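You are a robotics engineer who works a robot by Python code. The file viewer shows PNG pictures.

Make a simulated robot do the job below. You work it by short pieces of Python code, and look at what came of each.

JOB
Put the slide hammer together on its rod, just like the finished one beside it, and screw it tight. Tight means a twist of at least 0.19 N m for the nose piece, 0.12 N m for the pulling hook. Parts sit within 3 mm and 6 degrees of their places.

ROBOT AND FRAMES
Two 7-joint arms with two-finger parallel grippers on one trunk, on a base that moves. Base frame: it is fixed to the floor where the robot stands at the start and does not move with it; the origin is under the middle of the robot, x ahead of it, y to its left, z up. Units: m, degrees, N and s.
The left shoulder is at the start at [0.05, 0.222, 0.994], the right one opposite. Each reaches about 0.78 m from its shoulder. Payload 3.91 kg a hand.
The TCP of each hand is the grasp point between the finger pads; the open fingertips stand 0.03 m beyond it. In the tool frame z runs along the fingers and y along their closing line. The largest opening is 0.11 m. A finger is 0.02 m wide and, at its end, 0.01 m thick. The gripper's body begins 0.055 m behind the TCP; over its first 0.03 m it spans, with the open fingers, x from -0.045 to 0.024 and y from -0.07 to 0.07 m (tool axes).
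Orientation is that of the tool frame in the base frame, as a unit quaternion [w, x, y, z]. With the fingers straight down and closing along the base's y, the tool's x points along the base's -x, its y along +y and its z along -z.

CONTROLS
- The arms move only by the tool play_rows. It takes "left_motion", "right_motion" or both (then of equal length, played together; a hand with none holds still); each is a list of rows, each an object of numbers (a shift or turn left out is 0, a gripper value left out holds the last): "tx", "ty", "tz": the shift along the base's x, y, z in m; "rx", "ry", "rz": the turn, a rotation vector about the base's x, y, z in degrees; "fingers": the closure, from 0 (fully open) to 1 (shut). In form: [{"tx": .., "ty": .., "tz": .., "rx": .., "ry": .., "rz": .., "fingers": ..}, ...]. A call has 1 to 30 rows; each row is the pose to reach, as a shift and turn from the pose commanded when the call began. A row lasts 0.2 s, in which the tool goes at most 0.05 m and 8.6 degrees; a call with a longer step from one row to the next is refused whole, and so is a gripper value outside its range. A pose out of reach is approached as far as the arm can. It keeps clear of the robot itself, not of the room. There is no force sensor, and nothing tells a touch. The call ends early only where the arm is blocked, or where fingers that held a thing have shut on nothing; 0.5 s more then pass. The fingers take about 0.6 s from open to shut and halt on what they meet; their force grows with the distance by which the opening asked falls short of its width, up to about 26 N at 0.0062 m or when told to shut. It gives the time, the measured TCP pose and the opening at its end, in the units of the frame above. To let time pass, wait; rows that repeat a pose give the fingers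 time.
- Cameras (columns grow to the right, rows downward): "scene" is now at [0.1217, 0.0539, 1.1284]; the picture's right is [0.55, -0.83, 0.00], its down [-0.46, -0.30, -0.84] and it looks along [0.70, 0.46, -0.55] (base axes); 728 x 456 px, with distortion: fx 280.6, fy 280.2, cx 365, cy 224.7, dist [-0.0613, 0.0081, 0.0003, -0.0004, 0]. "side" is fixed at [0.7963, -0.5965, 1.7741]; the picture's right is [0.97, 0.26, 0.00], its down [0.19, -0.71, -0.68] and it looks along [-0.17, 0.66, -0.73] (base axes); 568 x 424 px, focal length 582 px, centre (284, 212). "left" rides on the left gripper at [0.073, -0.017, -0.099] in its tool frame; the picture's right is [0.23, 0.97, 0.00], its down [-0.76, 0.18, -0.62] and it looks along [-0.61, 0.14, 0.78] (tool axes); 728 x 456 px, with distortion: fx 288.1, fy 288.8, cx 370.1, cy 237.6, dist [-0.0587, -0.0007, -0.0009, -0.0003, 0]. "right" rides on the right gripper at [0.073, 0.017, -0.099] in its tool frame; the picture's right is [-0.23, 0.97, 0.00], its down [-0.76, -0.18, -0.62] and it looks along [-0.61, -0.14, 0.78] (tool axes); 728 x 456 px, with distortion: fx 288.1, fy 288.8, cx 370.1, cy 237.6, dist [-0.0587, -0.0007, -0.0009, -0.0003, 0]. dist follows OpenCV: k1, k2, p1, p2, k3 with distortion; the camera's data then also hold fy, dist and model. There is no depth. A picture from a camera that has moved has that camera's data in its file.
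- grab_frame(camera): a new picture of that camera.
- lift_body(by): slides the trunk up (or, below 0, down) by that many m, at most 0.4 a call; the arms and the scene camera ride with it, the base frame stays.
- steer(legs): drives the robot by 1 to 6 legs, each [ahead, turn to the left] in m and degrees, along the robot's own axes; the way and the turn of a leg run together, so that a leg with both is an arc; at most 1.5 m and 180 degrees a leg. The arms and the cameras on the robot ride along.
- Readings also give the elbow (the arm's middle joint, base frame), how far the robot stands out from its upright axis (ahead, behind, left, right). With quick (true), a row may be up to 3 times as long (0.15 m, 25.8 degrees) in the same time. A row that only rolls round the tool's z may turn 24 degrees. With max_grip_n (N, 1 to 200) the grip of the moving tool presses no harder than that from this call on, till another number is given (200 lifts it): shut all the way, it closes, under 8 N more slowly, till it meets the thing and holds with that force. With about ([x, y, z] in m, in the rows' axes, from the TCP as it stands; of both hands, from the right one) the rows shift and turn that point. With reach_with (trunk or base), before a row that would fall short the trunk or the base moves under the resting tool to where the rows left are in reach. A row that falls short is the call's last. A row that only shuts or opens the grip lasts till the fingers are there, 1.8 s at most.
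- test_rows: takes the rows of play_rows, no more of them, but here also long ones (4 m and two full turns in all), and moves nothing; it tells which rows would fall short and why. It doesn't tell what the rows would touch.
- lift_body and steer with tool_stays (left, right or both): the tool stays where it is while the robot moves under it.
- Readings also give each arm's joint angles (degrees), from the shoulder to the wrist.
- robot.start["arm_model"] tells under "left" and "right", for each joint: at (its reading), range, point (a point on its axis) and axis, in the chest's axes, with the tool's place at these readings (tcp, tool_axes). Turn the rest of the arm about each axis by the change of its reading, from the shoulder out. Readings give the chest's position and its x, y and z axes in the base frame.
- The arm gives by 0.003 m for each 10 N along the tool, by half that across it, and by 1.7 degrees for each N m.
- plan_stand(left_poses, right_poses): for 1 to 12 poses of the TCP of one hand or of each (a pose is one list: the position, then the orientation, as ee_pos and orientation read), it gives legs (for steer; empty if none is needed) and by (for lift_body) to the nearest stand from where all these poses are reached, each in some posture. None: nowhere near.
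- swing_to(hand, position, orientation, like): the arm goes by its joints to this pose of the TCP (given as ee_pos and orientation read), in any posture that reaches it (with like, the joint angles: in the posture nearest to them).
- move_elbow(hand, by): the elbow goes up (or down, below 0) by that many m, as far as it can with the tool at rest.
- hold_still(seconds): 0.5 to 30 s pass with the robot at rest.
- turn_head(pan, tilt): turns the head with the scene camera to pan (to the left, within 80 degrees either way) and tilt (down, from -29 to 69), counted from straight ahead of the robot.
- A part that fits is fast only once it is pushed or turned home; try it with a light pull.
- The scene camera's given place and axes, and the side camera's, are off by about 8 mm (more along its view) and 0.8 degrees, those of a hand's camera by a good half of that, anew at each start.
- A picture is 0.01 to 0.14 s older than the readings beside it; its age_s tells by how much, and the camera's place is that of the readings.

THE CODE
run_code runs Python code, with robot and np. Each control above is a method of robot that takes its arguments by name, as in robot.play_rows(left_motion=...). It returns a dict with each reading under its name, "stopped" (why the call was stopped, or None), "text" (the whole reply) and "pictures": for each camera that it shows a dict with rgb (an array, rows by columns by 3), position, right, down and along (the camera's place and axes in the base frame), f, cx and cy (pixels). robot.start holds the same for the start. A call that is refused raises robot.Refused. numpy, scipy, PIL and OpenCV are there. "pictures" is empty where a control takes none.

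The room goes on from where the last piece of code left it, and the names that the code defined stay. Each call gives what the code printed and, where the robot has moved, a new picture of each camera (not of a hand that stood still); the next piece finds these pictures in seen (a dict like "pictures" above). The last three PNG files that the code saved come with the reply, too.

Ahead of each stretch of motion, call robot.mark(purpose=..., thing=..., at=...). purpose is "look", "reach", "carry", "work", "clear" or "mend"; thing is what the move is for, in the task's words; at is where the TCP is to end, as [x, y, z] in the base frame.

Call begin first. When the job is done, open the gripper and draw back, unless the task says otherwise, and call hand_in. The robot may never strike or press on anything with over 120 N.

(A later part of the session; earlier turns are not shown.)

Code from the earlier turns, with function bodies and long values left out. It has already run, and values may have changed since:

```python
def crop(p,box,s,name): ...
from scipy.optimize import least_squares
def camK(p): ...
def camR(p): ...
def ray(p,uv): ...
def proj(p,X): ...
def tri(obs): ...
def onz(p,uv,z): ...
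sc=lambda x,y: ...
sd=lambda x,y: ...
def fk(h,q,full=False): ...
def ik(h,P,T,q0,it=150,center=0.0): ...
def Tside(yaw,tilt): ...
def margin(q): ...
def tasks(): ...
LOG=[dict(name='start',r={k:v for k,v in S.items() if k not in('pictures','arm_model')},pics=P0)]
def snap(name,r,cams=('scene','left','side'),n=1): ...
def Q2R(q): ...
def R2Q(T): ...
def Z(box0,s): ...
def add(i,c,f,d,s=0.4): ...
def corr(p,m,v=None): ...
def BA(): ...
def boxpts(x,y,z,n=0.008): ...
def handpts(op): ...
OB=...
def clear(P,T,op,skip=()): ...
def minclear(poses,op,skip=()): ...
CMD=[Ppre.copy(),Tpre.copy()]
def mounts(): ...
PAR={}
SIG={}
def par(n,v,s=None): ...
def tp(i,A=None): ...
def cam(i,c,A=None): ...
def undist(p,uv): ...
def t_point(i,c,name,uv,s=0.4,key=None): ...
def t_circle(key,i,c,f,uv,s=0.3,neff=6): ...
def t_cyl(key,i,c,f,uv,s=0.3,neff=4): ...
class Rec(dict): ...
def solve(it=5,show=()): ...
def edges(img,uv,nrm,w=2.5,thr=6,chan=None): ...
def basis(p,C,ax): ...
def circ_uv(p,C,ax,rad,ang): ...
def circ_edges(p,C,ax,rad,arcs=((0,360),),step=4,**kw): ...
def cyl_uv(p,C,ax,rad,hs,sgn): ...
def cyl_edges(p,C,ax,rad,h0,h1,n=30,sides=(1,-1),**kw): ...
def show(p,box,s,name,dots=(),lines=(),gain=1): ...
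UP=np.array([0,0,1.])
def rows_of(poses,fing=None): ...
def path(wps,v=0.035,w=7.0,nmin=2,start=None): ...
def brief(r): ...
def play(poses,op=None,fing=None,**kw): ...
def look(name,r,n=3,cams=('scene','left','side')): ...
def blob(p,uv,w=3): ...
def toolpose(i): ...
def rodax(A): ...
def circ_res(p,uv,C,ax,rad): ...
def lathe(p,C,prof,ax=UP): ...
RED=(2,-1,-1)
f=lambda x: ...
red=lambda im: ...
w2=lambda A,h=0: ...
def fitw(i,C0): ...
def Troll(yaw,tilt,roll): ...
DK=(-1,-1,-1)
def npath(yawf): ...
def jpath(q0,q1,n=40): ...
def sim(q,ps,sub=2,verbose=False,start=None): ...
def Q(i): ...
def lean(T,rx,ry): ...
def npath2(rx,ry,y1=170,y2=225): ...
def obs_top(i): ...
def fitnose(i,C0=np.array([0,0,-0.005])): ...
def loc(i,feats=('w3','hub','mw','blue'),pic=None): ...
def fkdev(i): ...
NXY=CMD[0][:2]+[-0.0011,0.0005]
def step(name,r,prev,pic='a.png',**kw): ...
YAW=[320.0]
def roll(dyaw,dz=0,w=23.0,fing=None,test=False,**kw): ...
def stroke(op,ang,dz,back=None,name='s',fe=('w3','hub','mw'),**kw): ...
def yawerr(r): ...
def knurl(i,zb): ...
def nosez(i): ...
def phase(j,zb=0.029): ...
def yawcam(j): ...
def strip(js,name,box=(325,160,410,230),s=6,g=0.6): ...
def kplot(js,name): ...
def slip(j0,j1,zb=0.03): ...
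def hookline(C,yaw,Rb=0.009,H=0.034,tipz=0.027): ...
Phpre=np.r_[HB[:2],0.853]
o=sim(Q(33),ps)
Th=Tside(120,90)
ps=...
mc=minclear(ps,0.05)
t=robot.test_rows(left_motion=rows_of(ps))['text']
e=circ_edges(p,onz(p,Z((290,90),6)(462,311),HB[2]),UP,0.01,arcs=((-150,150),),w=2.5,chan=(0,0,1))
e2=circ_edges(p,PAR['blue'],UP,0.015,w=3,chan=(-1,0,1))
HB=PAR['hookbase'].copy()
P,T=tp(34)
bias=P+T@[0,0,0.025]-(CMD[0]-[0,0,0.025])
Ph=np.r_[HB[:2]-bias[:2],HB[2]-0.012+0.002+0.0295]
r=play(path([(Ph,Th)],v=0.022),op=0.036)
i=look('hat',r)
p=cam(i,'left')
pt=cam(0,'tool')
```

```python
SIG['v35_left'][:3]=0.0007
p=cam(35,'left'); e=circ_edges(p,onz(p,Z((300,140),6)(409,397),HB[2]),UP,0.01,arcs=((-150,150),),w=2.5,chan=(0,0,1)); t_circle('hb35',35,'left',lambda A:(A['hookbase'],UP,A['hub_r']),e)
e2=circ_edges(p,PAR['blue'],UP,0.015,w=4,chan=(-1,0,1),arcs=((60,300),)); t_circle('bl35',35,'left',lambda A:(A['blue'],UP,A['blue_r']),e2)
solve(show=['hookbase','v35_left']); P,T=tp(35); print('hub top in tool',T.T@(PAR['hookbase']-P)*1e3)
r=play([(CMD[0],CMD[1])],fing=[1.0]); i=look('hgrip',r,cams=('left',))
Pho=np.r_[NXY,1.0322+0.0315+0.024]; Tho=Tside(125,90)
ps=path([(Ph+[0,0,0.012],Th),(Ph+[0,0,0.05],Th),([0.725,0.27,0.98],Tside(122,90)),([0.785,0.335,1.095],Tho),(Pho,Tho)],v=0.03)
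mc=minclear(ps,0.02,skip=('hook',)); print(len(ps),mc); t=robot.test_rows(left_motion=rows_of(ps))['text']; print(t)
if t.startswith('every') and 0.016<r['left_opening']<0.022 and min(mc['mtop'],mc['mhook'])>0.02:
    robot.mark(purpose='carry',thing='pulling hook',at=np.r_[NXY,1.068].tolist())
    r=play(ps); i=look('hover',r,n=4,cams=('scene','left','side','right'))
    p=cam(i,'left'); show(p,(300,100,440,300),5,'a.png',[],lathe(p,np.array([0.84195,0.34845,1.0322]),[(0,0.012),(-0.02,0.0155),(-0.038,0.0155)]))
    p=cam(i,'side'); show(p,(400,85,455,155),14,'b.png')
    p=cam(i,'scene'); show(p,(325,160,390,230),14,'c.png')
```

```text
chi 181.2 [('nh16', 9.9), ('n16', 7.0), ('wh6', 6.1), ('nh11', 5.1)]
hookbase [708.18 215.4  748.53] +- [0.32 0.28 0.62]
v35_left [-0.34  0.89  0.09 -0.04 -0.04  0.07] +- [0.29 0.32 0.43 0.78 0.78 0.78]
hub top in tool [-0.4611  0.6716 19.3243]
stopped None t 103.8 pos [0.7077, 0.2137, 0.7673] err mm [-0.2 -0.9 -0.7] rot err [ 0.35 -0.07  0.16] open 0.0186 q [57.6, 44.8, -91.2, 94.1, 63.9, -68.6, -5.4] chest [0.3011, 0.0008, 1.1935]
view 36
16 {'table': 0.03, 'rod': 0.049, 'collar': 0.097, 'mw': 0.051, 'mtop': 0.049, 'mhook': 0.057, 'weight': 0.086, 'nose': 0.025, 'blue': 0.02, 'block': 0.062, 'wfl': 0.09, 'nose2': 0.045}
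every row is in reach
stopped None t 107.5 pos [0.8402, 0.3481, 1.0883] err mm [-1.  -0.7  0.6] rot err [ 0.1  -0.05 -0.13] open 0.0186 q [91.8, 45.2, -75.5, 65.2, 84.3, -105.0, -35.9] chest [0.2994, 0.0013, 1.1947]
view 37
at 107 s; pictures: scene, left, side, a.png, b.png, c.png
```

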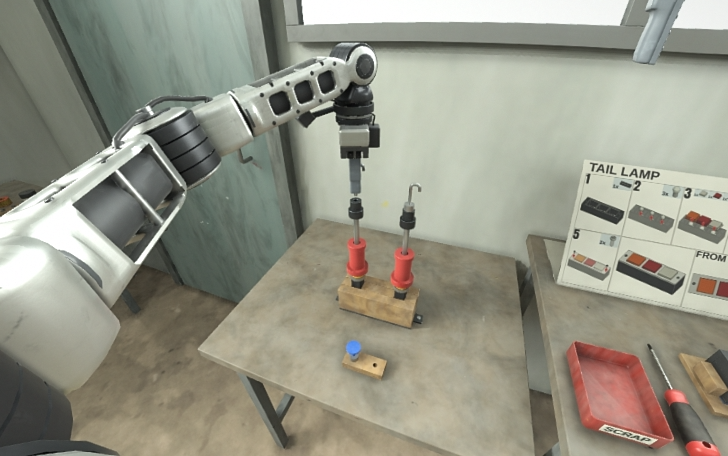

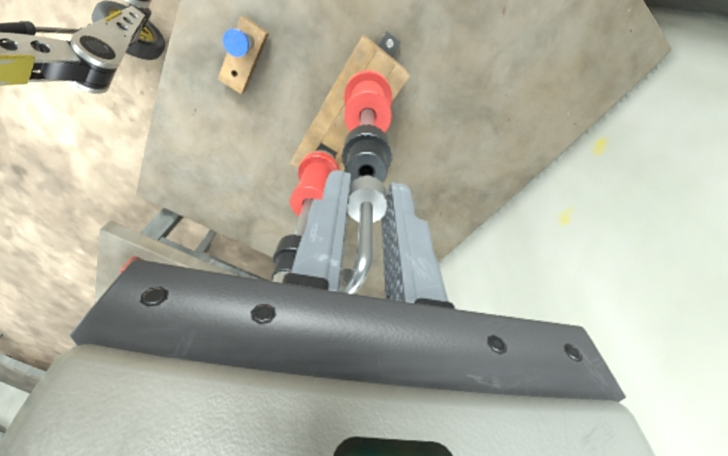

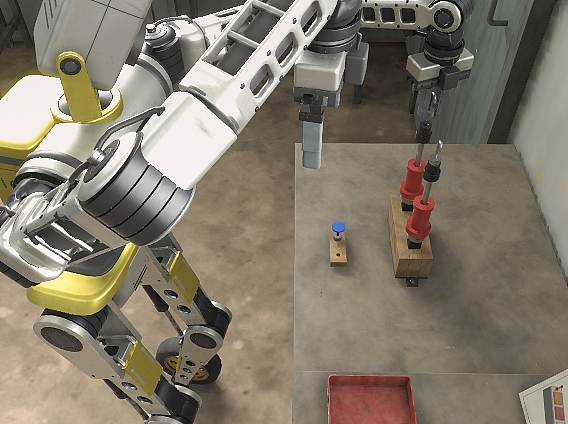

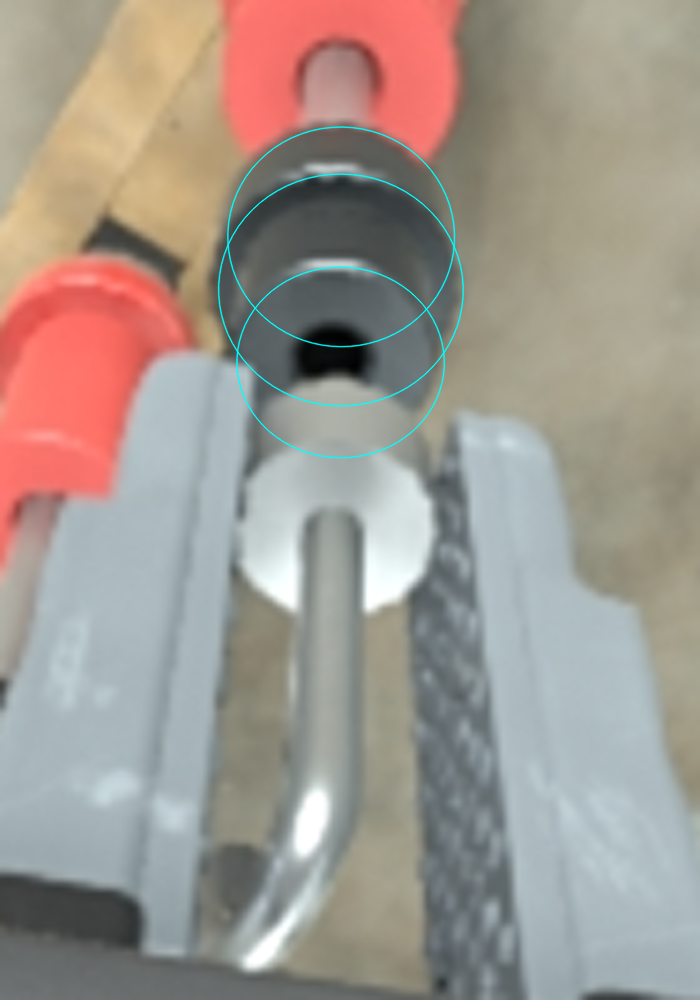

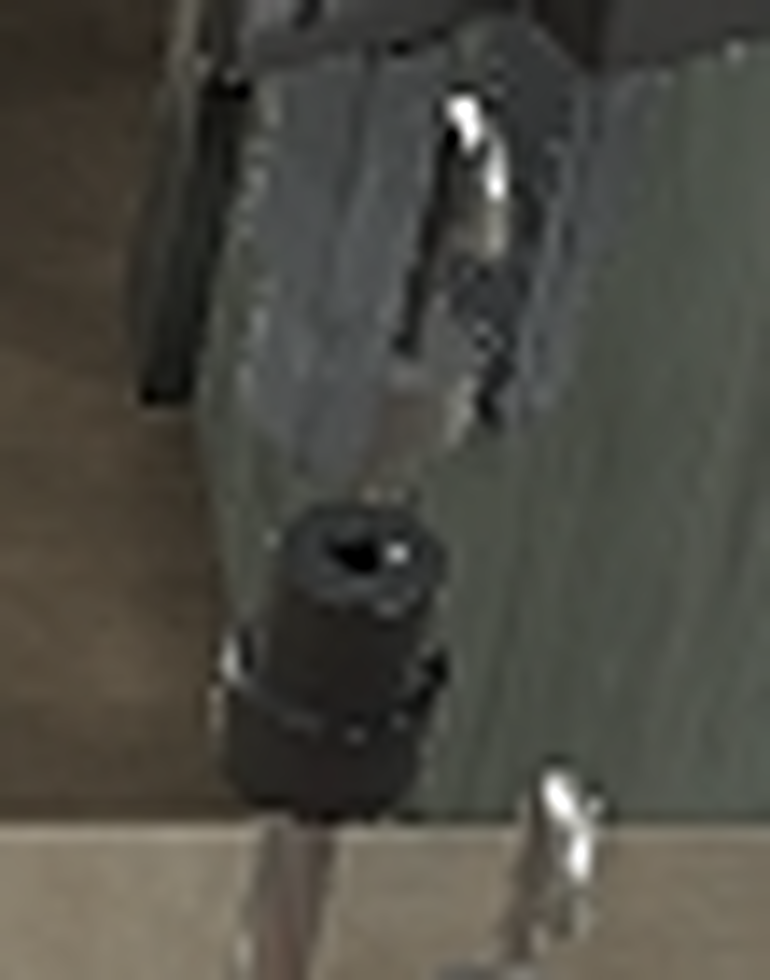

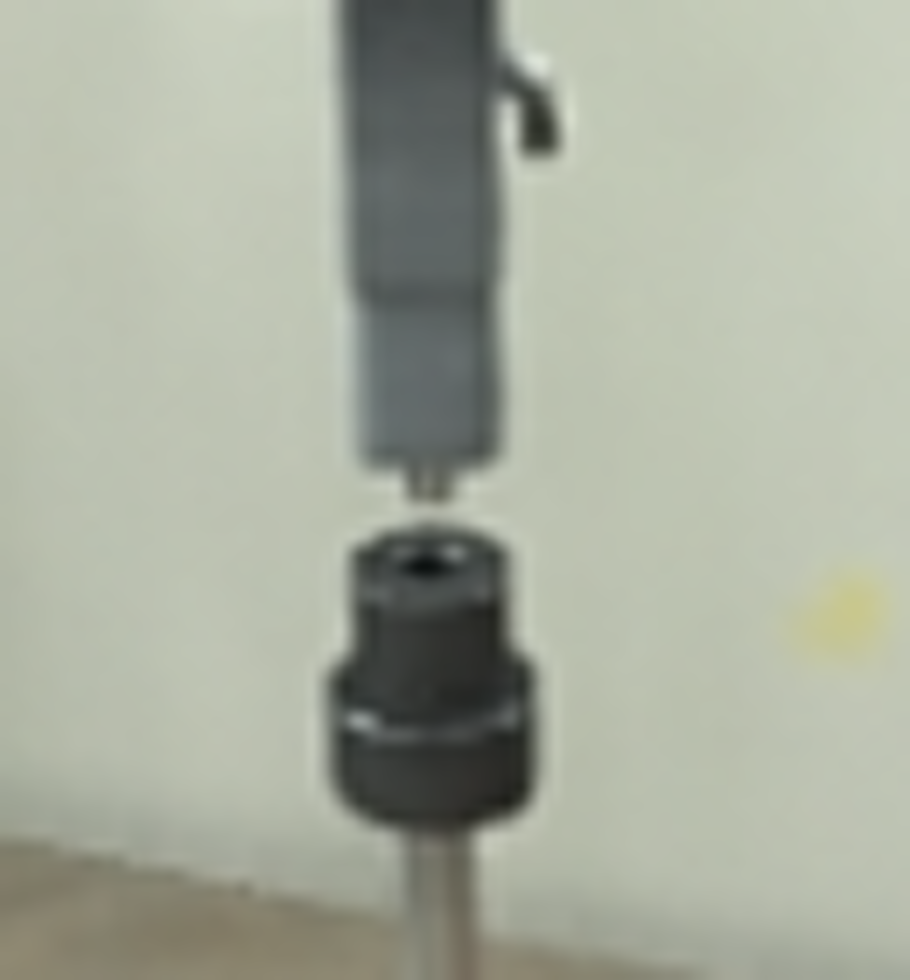

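```python
NT=np.array([0.84195,0.34845,1.0322])
def locn(i):
    k='v%d_left'%i; tp(i); SIG[k][:3]=[0.001,0.001,0.0008]
    for it in range(2):
        p=cam(i,'left'); C=np.r_[PAR['w3'],PAR['mwtop'][2]-0.0004]
        fs=[(circ_edges(p,C,UP,0.021,arcs=((85,125),(235,275)),chan=RED,w=3),C,PAR['wt_r'][0]),
            (circ_edges(p,NT-0.0375*UP,UP,0.0154,arcs=((-85,85),),chan=DK,w=3),NT-0.0375*UP,0.0154),
            (circ_edges(p,NT-0.0205*UP,UP,0.0154,arcs=((85,115),(245,275)),chan=DK,w=3),NT-0.0205*UP,0.0154),
            (circ_edges(p,PAR['blue'],UP,0.015,w=3,chan=(-1,0,1)),PAR['blue'],PAR['blue_r'][0])]
        fs=[a for a in fs if len(a[0])>5]
        def f(v):
            A=dict(PAR); A[k]=v; p=cam(i,'left',A)
            return np.r_[np.concatenate([circ_res(p,e,C,UP,rad)*288/np.linalg.norm(C-p['position'])/0.3*np.sqrt(4/len(e)) for e,C,rad in fs]),v/SIG[k]]
        PAR[k]=least_squares(f,PAR[k],loss='soft_l1',f_scale=0.6,x_scale=1e-3).x
    P,T=tp(i); print('view',i,'TCP',P*1e3,'minus cmd',(P-LOG[i]['cmd'][0])*1e3); return P,T,[a[0] for a in fs]
P,T,E=locn(37)
AXT=np.array([0,0,-1.])
def fithub(i,z=0.0193):
    pt=cam(0,'tool'); pt['rgb']=LOG[i]['pics']['left']['rgb']
    e=circ_edges(pt,np.array([-0.0004,0,z]),AXT,0.01,arcs=((-150,150),),w=3,chan=(1,1,1))
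    s=least_squares(lambda x:circ_res(pt,e,np.r_[x[:2],z],AXT,x[2])*1e3,[0,0,0.01],loss='soft_l1',f_scale=0.1,x_scale=1e-3); print('hub in tool',s.x*1e3); return np.r_[s.x[:2],z],e
fithub(35); fithub(36); Ch,e=fithub(37)
tipw=P+T@(Ch+[0,0,0.025]); print('stud tip - hole',(tipw-NT)*1e3)
p=cam(37,'left'); show(p,(300,100,440,300),5,'a.png',E+[e],[proj(p,hookline(P+T@Ch,-72,H=0.035,tipz=0.029))])
print(fkdev(37))
```

```text
view 37 TCP [ 842.4044  348.7462 1087.6028] minus cmd [ 1.2544 -0.0538 -0.0972]
hub in tool [-0.4138  0.6432  9.9581]
hub in tool [-0.3227 -0.037   9.7914]
hub in tool [-0.3681  0.0028  9.7647]
stud tip - hole [ 0.4981  0.0739 11.1018]
[-0.6412  0.8815  0.9857]
at 107 s; pictures: a.png
```

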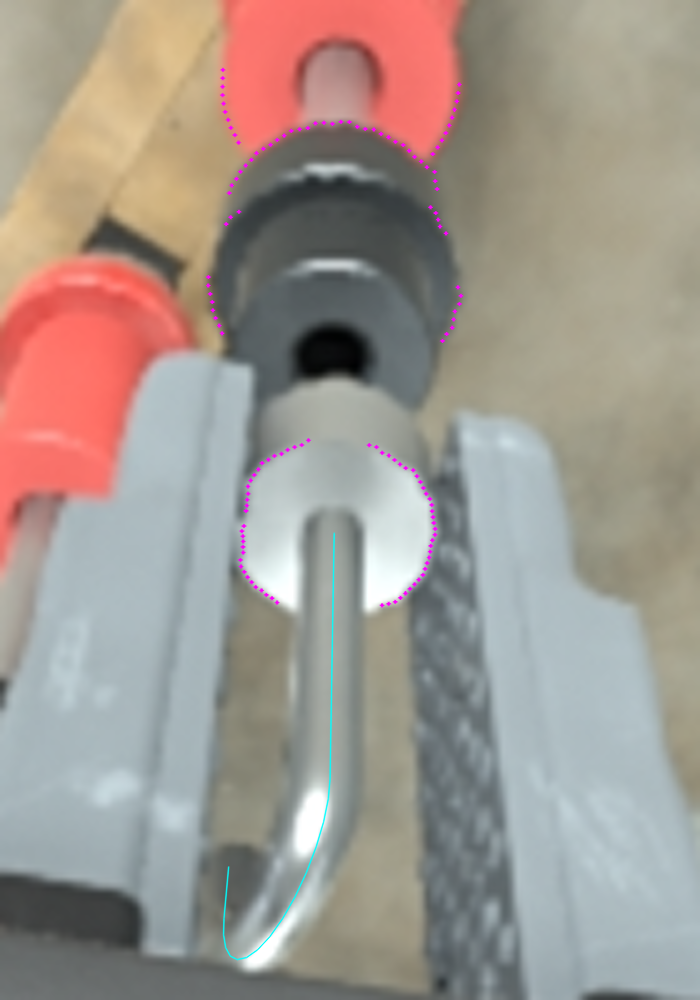

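```python
HXY=CMD[0][:2]+[-0.0004,-0.0001]; z0=CMD[0][2]; YAW[0]=125.
r=play(path([(np.r_[HXY,z0-0.006],Tho),(np.r_[HXY,z0-0.0215],Tho)],v=0.005)); i=look('hin',r,n=3)
def locz(i,prev):
    k='v%d_left'%i; tp(i); PAR[k][:3]=PAR['v%d_left'%prev][:3]; SIG[k][:3]=[0.001,0.001,0.004]; out=[]
    for it in range(2):
        p=cam(i,'left'); C=np.r_[PAR['w3'],PAR['mwtop'][2]-0.0004]
        fs=[(circ_edges(p,C,UP,0.021,arcs=((85,125),(235,275)),chan=RED,w=3),C,PAR['wt_r'][0]),(circ_edges(p,NT-0.0375*UP,UP,0.0154,arcs=((-85,85),),chan=DK,w=4),NT-0.0375*UP,0.0154)]
        def f(v):
            A=dict(PAR); A[k]=v; p=cam(i,'left',A); P,T=tp(i,A)
            return np.r_[np.concatenate([circ_res(p,e,C,UP,rad)*288/np.linalg.norm(C-p['position'])/0.3*np.sqrt(4/len(e)) for e,C,rad in fs]),v/SIG[k],((P+T@Ch)[:2]-NT[:2])/0.0001]
        PAR[k]=least_squares(f,PAR[k],x_scale=1e-3).x
    P,T=tp(i); print('view',i,'TCP',P*1e3,'minus cmd',(P-LOG[i]['cmd'][0])*1e3,'hub top',(P+T@Ch)[2]*1e3)
locz(i,37); print(fkdev(i)); fithub(i)
p=cam(i,'left'); show(p,(300,100,440,300),5,'a.png')
p=cam(i,'side'); show(p,(400,85,455,155),14,'b.png',gain=1.4)
p=cam(i,'scene'); show(p,(325,160,390,230),14,'c.png')
```

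```text
stopped None t 108.8 pos [0.8403, 0.3487, 1.0689] err mm [-0.4  0.   2.7] rot err [ 0.1  -0.05 -0.13] open 0.0186 q [89.4, 45.9, -75.4, 66.4, 83.8, -102.8, -35.6] chest [0.2989, 0.001, 1.1948]
view 38
view 38 TCP [ 841.6374  348.6461 1068.7275] minus cmd [ 0.8874 -0.0539  2.5275] hub top 1049.4274586039908
[-0.5442  0.6654  3.4636]
hub in tool [-0.3877  0.0354  9.786 ]
at 109 s; pictures: scene, left, side, a.png, b.png, c.png
```

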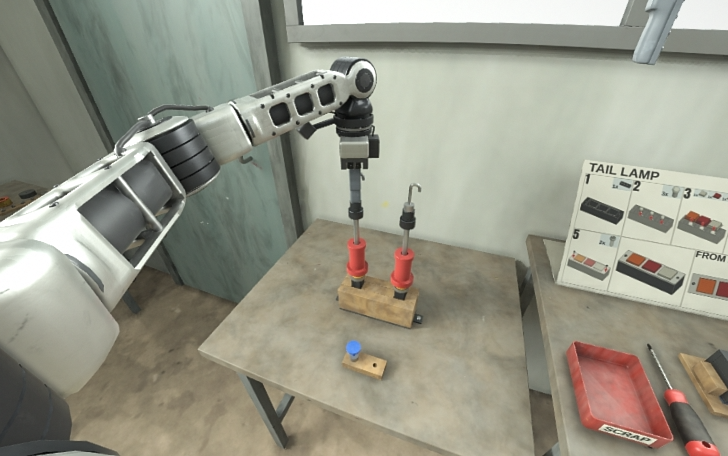

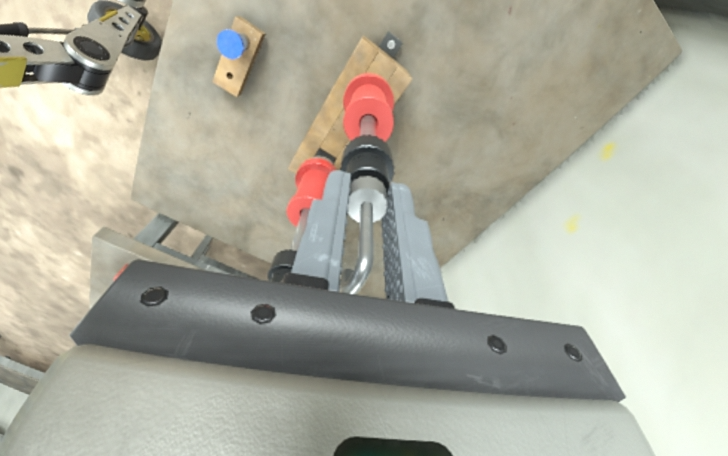

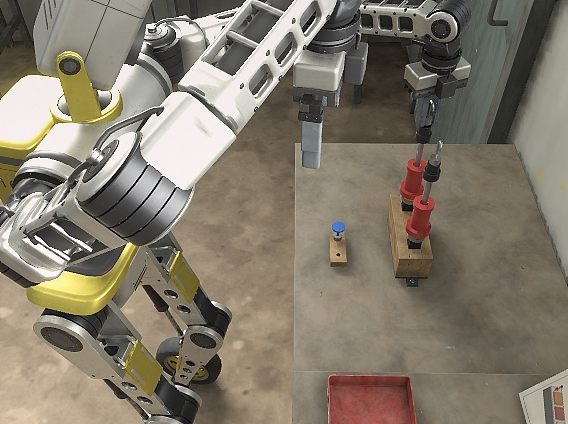

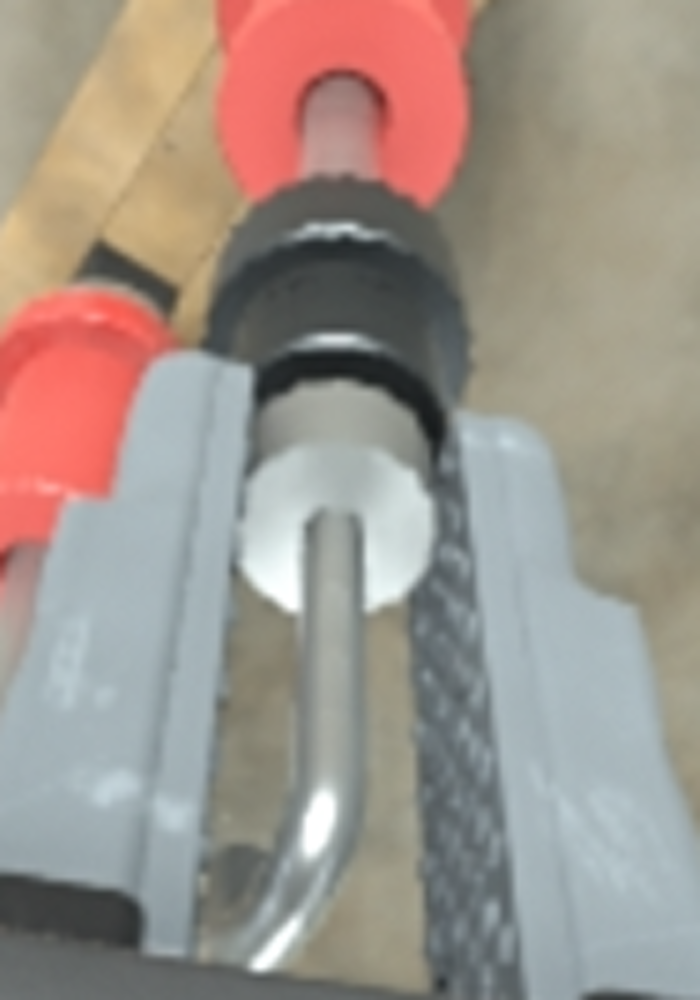

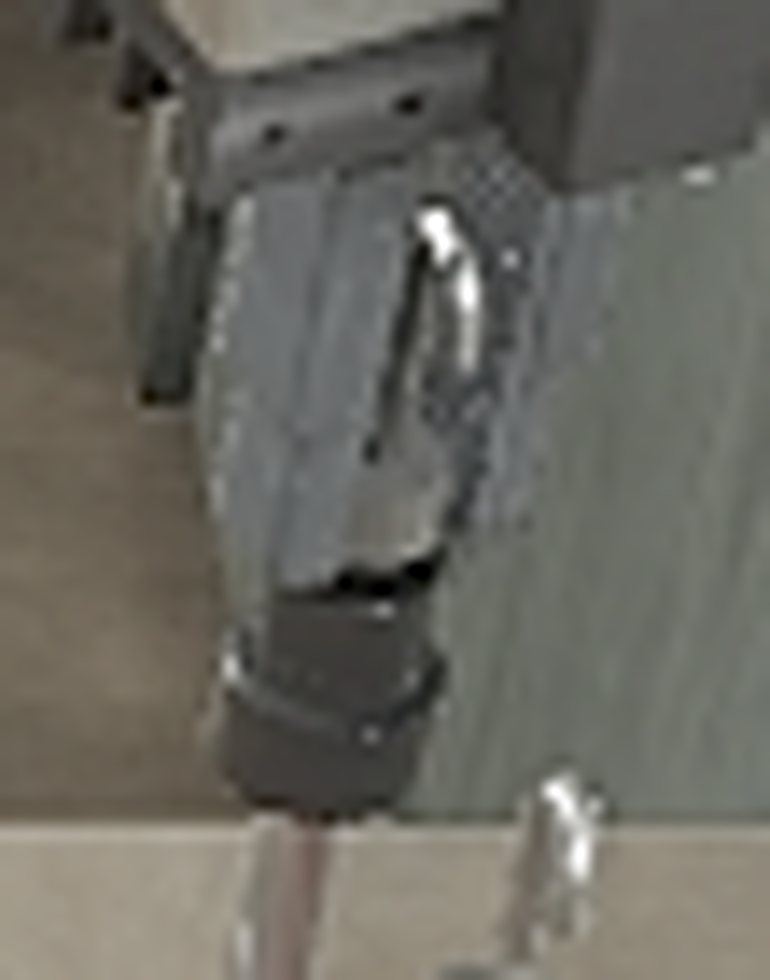

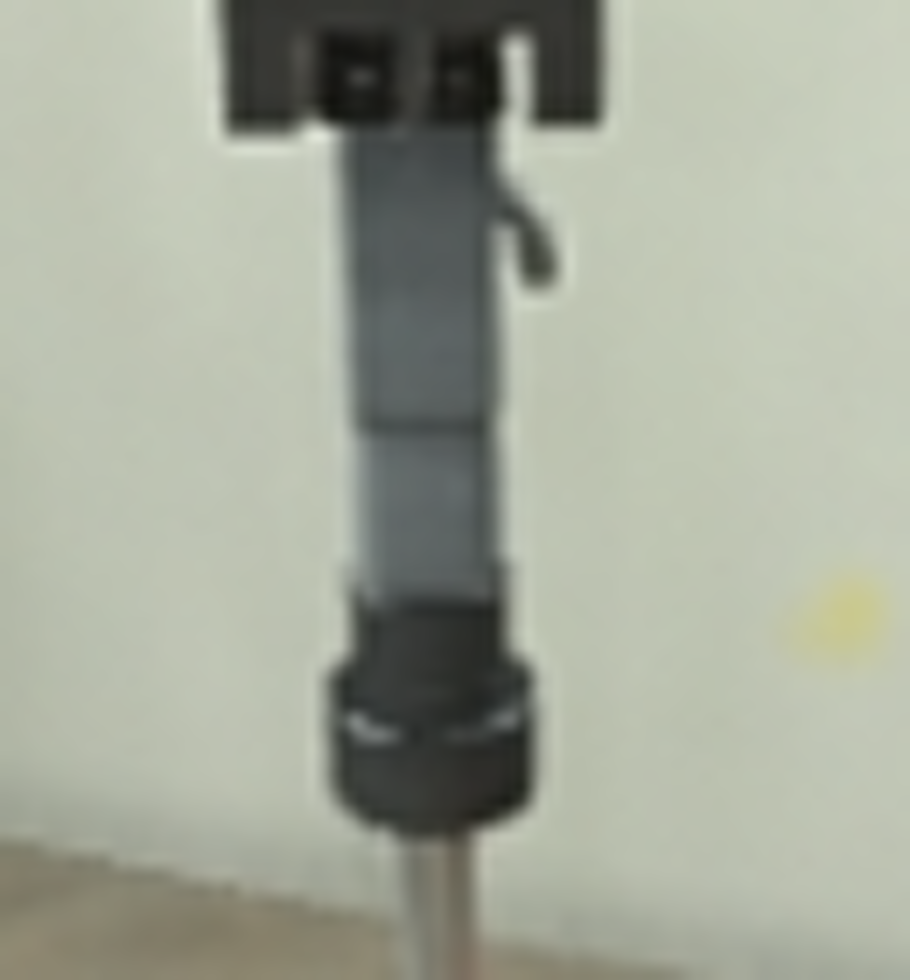

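```python
PITCH=0.00125
robot.mark(purpose='work',thing='pulling hook',at=np.r_[HXY,1.064].tolist())
print(roll(-131,test=True))
r=roll(-131); i=look('h1',r,n=2); tp(i); PAR['v%d_left'%i][:3]=PAR['v38_left'][:3]; P,T=loc(i,feats=('w3','hub','mw'),pic='a.png'); print('hub top',(P+T@Ch)*1e3); fithub(i)
strip([38,i],'b.png',box=(310,120,430,305),s=5,g=1)
```

```text
every row is in reach
stopped None t 110.6 pos [0.8402, 0.3487, 1.0685] err mm [-0.6  0.   2.3] rot err [-0.01 -0.23  0.16] open 0.0186 q [90.6, 46.3, -77.4, 66.8, 85.1, -101.9, -166.1] chest [0.3004, 0.0013, 1.1927]
view 39
view 39 TCP [ 841.5538  348.0802 1068.4775] minus cmd [ 0.8038 -0.6198  2.2775]
hub top [ 841.2446  348.1198 1049.1765]
hub in tool [-0.5615  0.1123  9.9641]
at 111 s; pictures: scene, left, side, a.png, b.png
```

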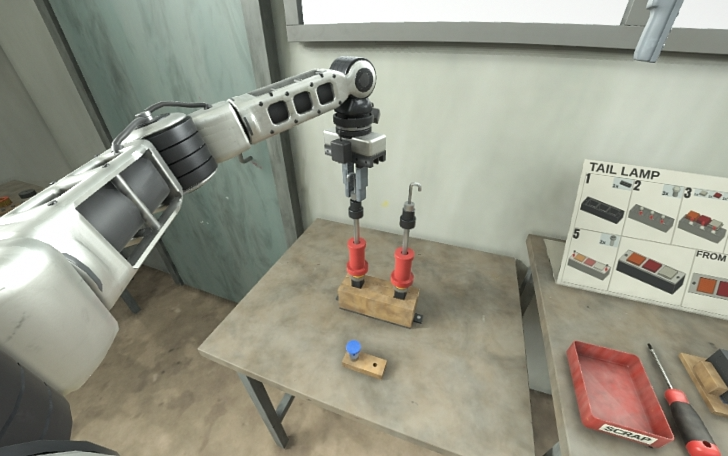

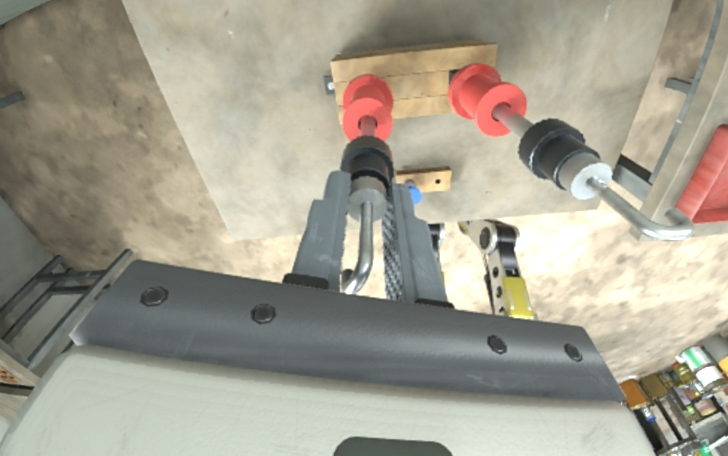

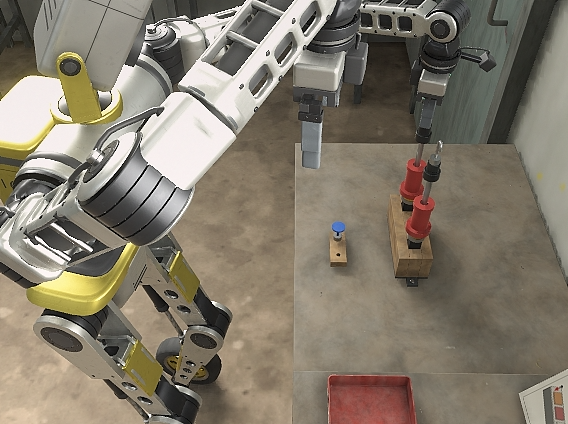

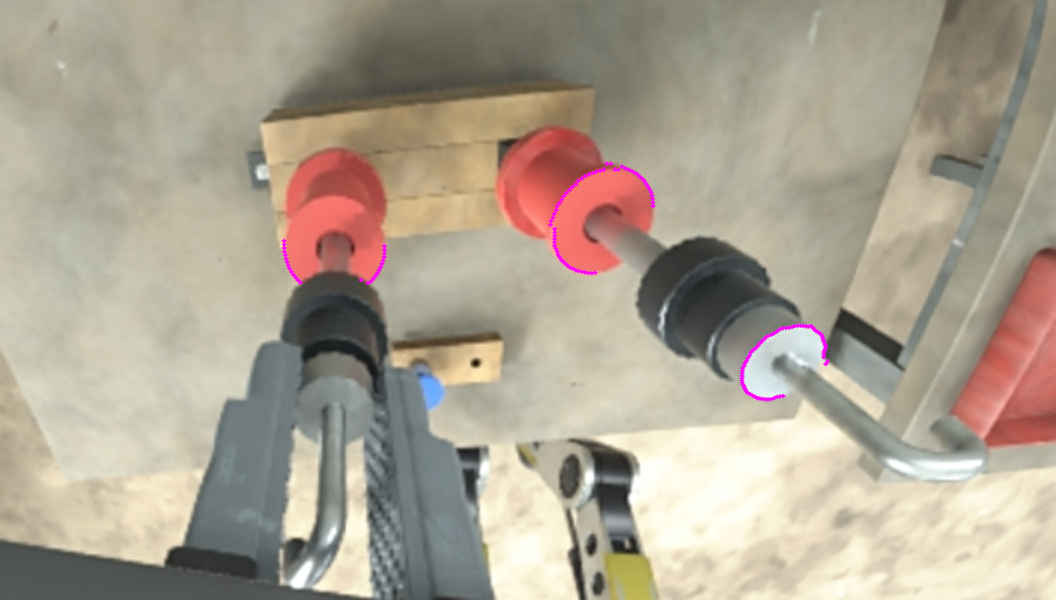

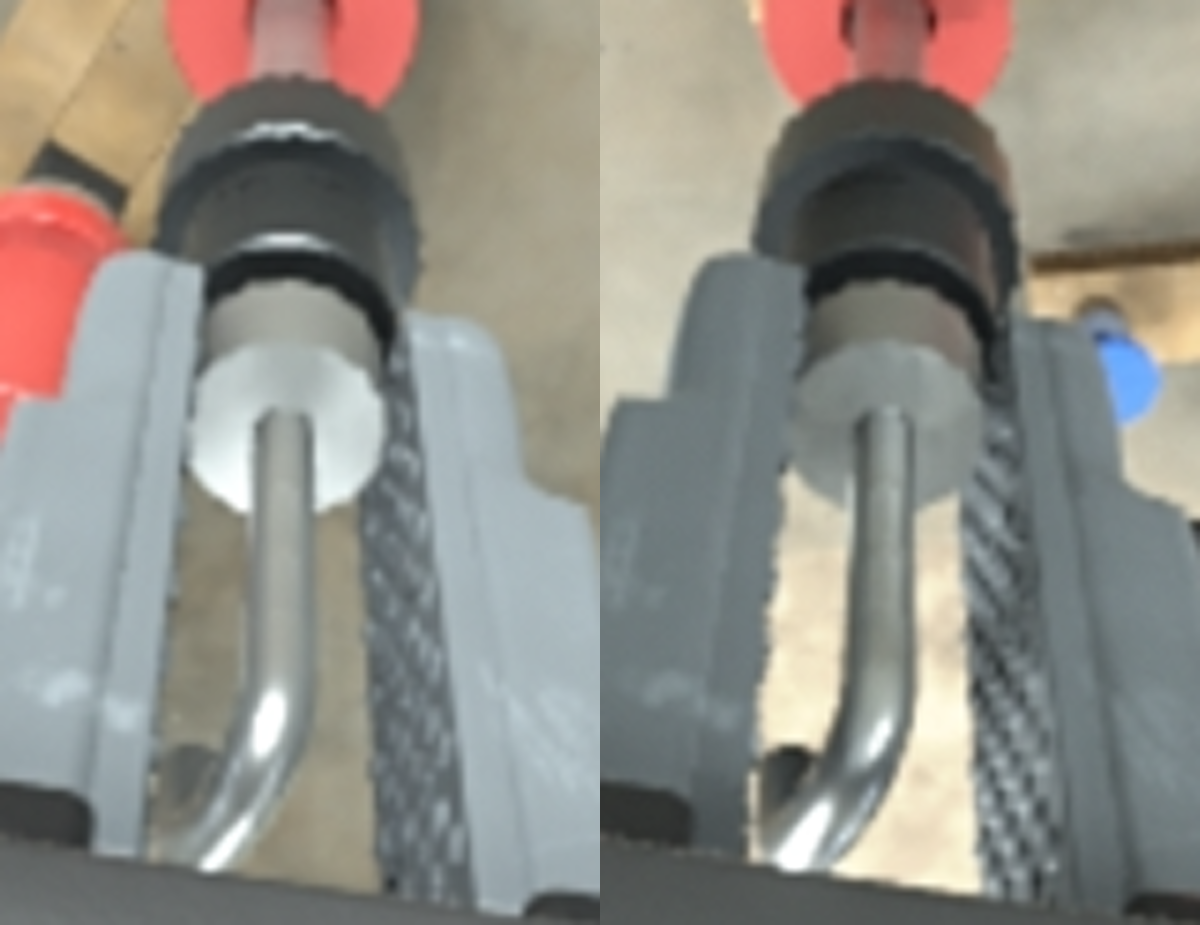

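```python
def hstroke(B,ang=None,up=0.0,name='h',**kw):
    ang=ang or B
    r=play([(CMD[0]+[0,0,up],CMD[1])],op=0.052)
    r=roll(B)
    if r['stopped']: return r
    r=play([(CMD[0],CMD[1])],fing=[1.0],**kw); look(name+'a',r,n=2,cams=('left',))
    if not 0.0175<r['left_opening']<0.0208: print('odd opening'); return r
    return roll(-ang,-PITCH*ang/360)
r=hstroke(334,up=0.0023,name='h2')
i=look('h2',r,n=2); tp(i); PAR['v%d_left'%i][:3]=[0.0008,-0.0004,0]; P,T=loc(i,feats=('w3','hub','mw'),pic='a.png'); print('hub top',(P+T@Ch)*1e3); fithub(i)
strip([i-1,i],'b.png',box=(310,120,430,305),s=5,g=1)
```

```text
stopped None t 111.3 pos [0.84, 0.3491, 1.0673] err mm [-0.8  0.4 -1.2] rot err [-0.34  0.02  0.04] open 0.0517 q [90.5, 46.2, -77.3, 66.4, 85.3, -102.1, -166.4] chest [0.3006, 0.0014, 1.1926]
stopped None t 114.8 pos [0.8405, 0.3489, 1.068] err mm [-0.2  0.2 -0.5] rot err [-0.08  0.14  0.31] open 0.0517 q [87.3, 45.4, -71.2, 66.3, 81.3, -104.7, 167.5] chest [0.3007, 0.0015, 1.1925]
stopped None t 115.6 pos [0.8404, 0.3487, 1.068] err mm [-0.3  0.  -0.5] rot err [0.03 0.11 0.2 ] open 0.0186 q [87.3, 45.4, -71.2, 66.3, 81.3, -104.7, 167.5] chest [0.3007, 0.0015, 1.1925]
view 40
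stopped None t 119.2 pos [0.8396, 0.3484, 1.068] err mm [-1.1 -0.3  0.7] rot err [-0.1   0.23 -0.19] open 0.0186 q [91.3, 46.3, -79.1, 66.5, 86.2, -101.3, -166.4] chest [0.3008, 0.0015, 1.1932]
view 41
view 41 TCP [ 841.5654  348.4865 1066.9291] minus cmd [ 0.8154 -0.2135 -0.4112]
hub top [ 841.1285  348.4877 1047.6305]
hub in tool [-0.1559  0.1443  9.867 ]
at 119 s; pictures: scene, side, a.png, b.png
```

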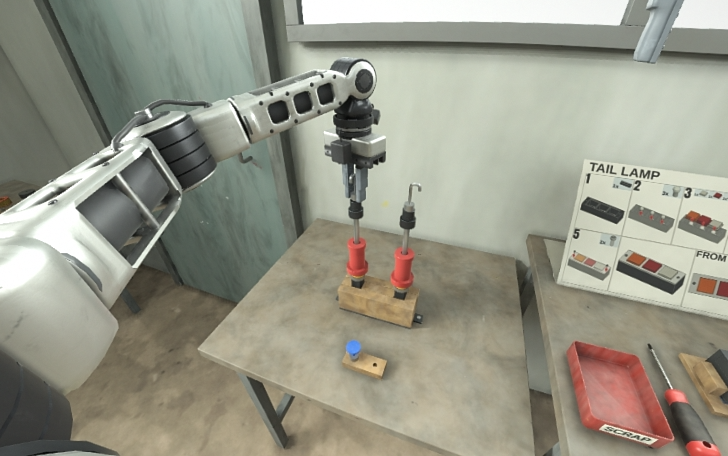

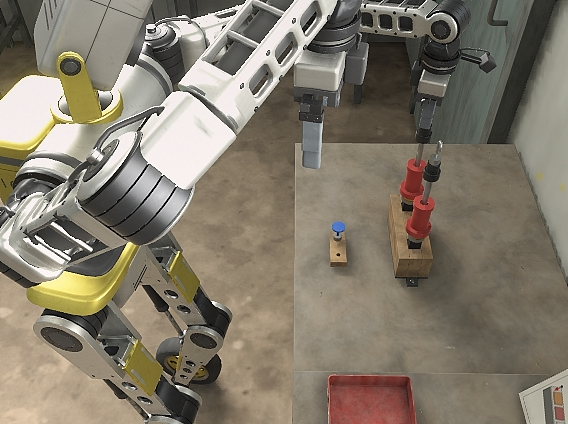

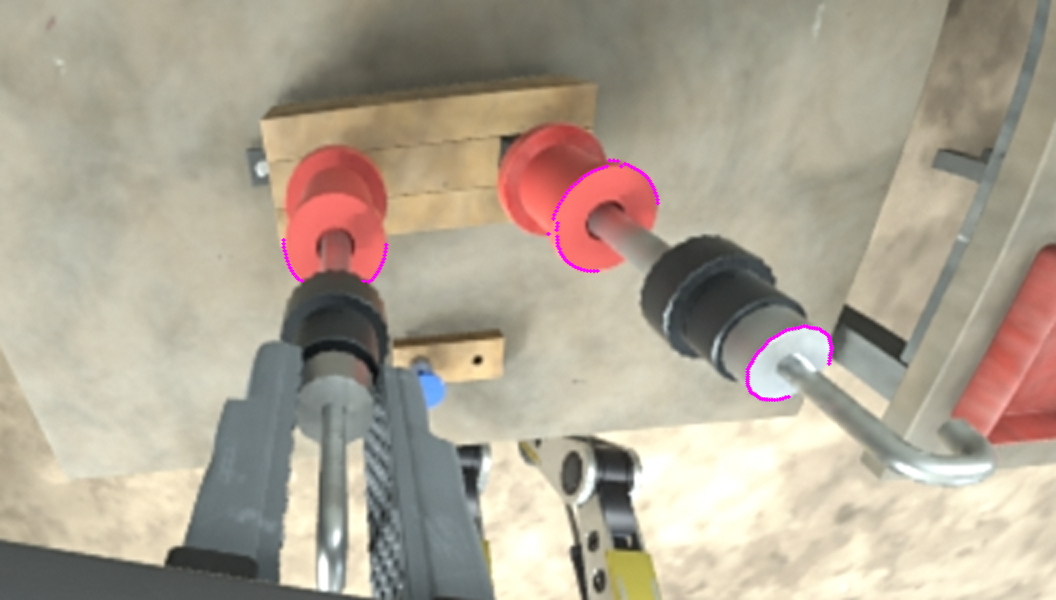

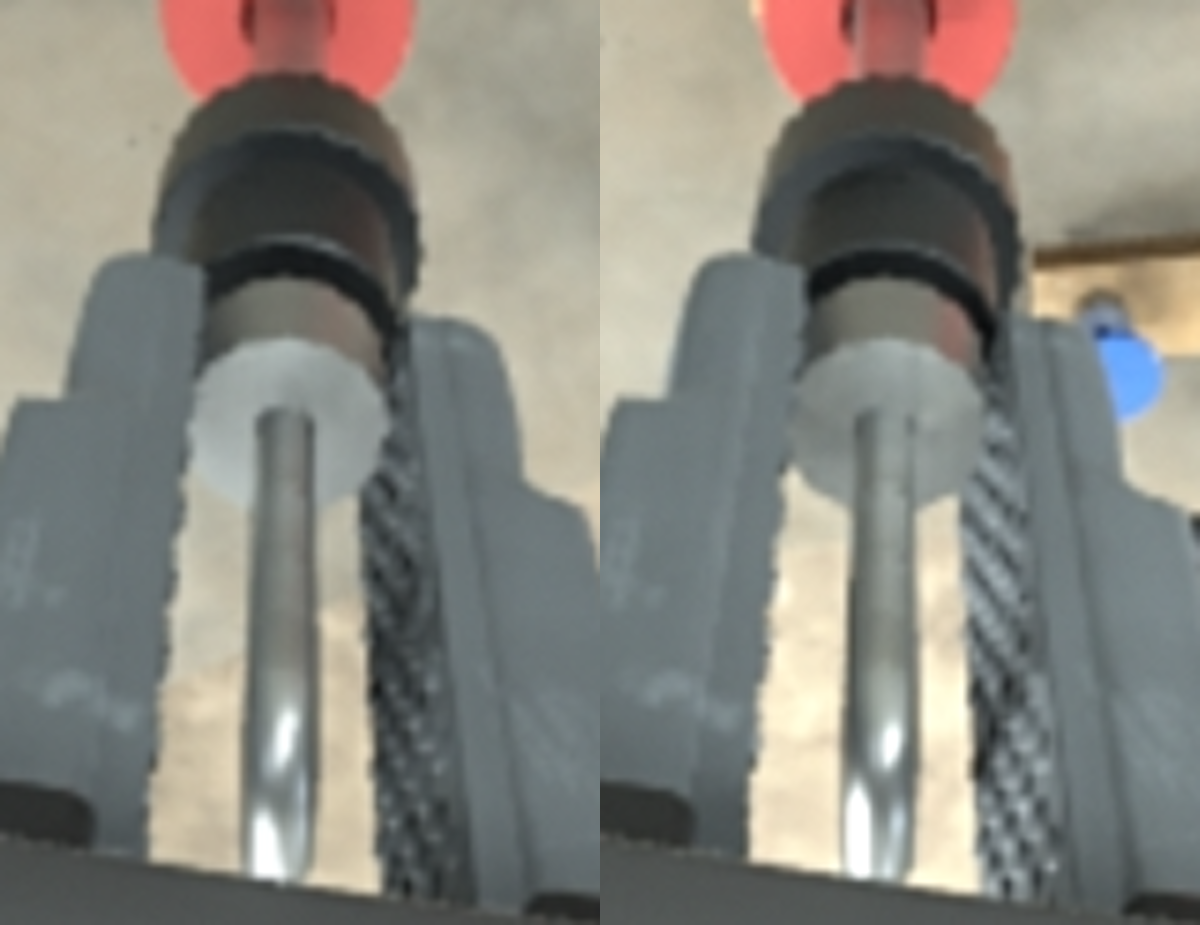

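```python
def hcheck(name,r):
    i=look(name,r,n=2); tp(i); PAR['v%d_left'%i][:3]=[0.0008,-0.0004,0]; P,T=loc(i,feats=('w3','hub','mw'),pic='a.png'); print('hub top',(P+T@Ch)*1e3); return i
r=hstroke(217,name='h3'); i3=hcheck('h3',r)
if not r['stopped'] and abs(YAW[0]+6)<1:
    r=hstroke(334,name='h4'); i=hcheck('h4',r)
strip([i3-1,i3,i-1,i],'b.png',box=(310,120,430,305),s=4,g=1)
```

```text
stopped None t 119.8 pos [0.8396, 0.3484, 1.068] err mm [-1.1 -0.3  0.7] rot err [-0.1   0.23 -0.19] open 0.0515 q [91.3, 46.3, -79.1, 66.6, 86.1, -101.3, -166.4] chest [0.3008, 0.0015, 1.1932]
stopped None t 122.6 pos [0.8399, 0.3486, 1.0679] err mm [-0.9 -0.1  0.6] rot err [ 0.   -0.    0.21] open 0.0515 q [88.3, 45.9, -73.9, 66.6, 82.9, -103.1, 50.8] chest [0.301, 0.0008, 1.1954]
stopped None t 123.5 pos [0.84, 0.3483, 1.068] err mm [-0.8 -0.4  0.7] rot err [-0.03  0.11 -0.15] open 0.0186 q [88.3, 45.8, -73.9, 66.6, 82.8, -103.1, 50.4] chest [0.301, 0.0008, 1.1954]
view 42
stopped None t 126.2 pos [0.8425, 0.3487, 1.0665] err mm [ 1.8  0.  -0.1] rot err [-0.11  0.12  0.16] open 0.0186 q [91.1, 46.2, -78.5, 66.4, 85.8, -101.5, -166.2] chest [0.2983, 0.0007, 1.1928]
view 43
view 43 TCP [ 841.9311  348.2053 1065.9802] minus cmd [ 1.1811 -0.4947 -0.6066]
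hub top [ 841.5328  348.2137 1046.6808]
stopped None t 126.7 pos [0.8425, 0.3488, 1.0665] err mm [ 1.8  0.1 -0.1] rot err [-0.11  0.12  0.04] open 0.0516 q [91.1, 46.2, -78.5, 66.4, 85.8, -101.6, -166.4] chest [0.2983, 0.0007, 1.1928]
stopped None t 130.4 pos [0.8398, 0.3493, 1.0674] err mm [-1.   0.6  0.8] rot err [-0.08  0.14  0.42] open 0.0516 q [86.7, 45.4, -70.5, 66.3, 80.8, -104.8, 167.5] chest [0.2992, 0.0008, 1.1942]
stopped None t 131.1 pos [0.8404, 0.3493, 1.0657] err mm [-0.3  0.6 -0.9] rot err [-0.08  0.14  0.06] open 0.0187 q [86.6, 45.4, -70.5, 66.3, 80.8, -104.7, 167.2] chest [0.2992, 0.0008, 1.1941]
view 44
stopped None t 134.8 pos [0.8417, 0.3506, 1.0657] err mm [1.  1.9 0.3] rot err [ 0.    0.   -0.19] open 0.0187 q [89.7, 46.2, -77.0, 66.7, 84.7, -101.7, -166.5] chest [0.3006, 0.0009, 1.1948]
view 45
view 45 TCP [ 841.4746  348.1938 1064.522 ] minus cmd [ 0.7246 -0.5062 -0.9051]
hub top [ 841.0777  348.2303 1045.2226]
at 135 s; pictures: scene, side, a.png, b.png
```

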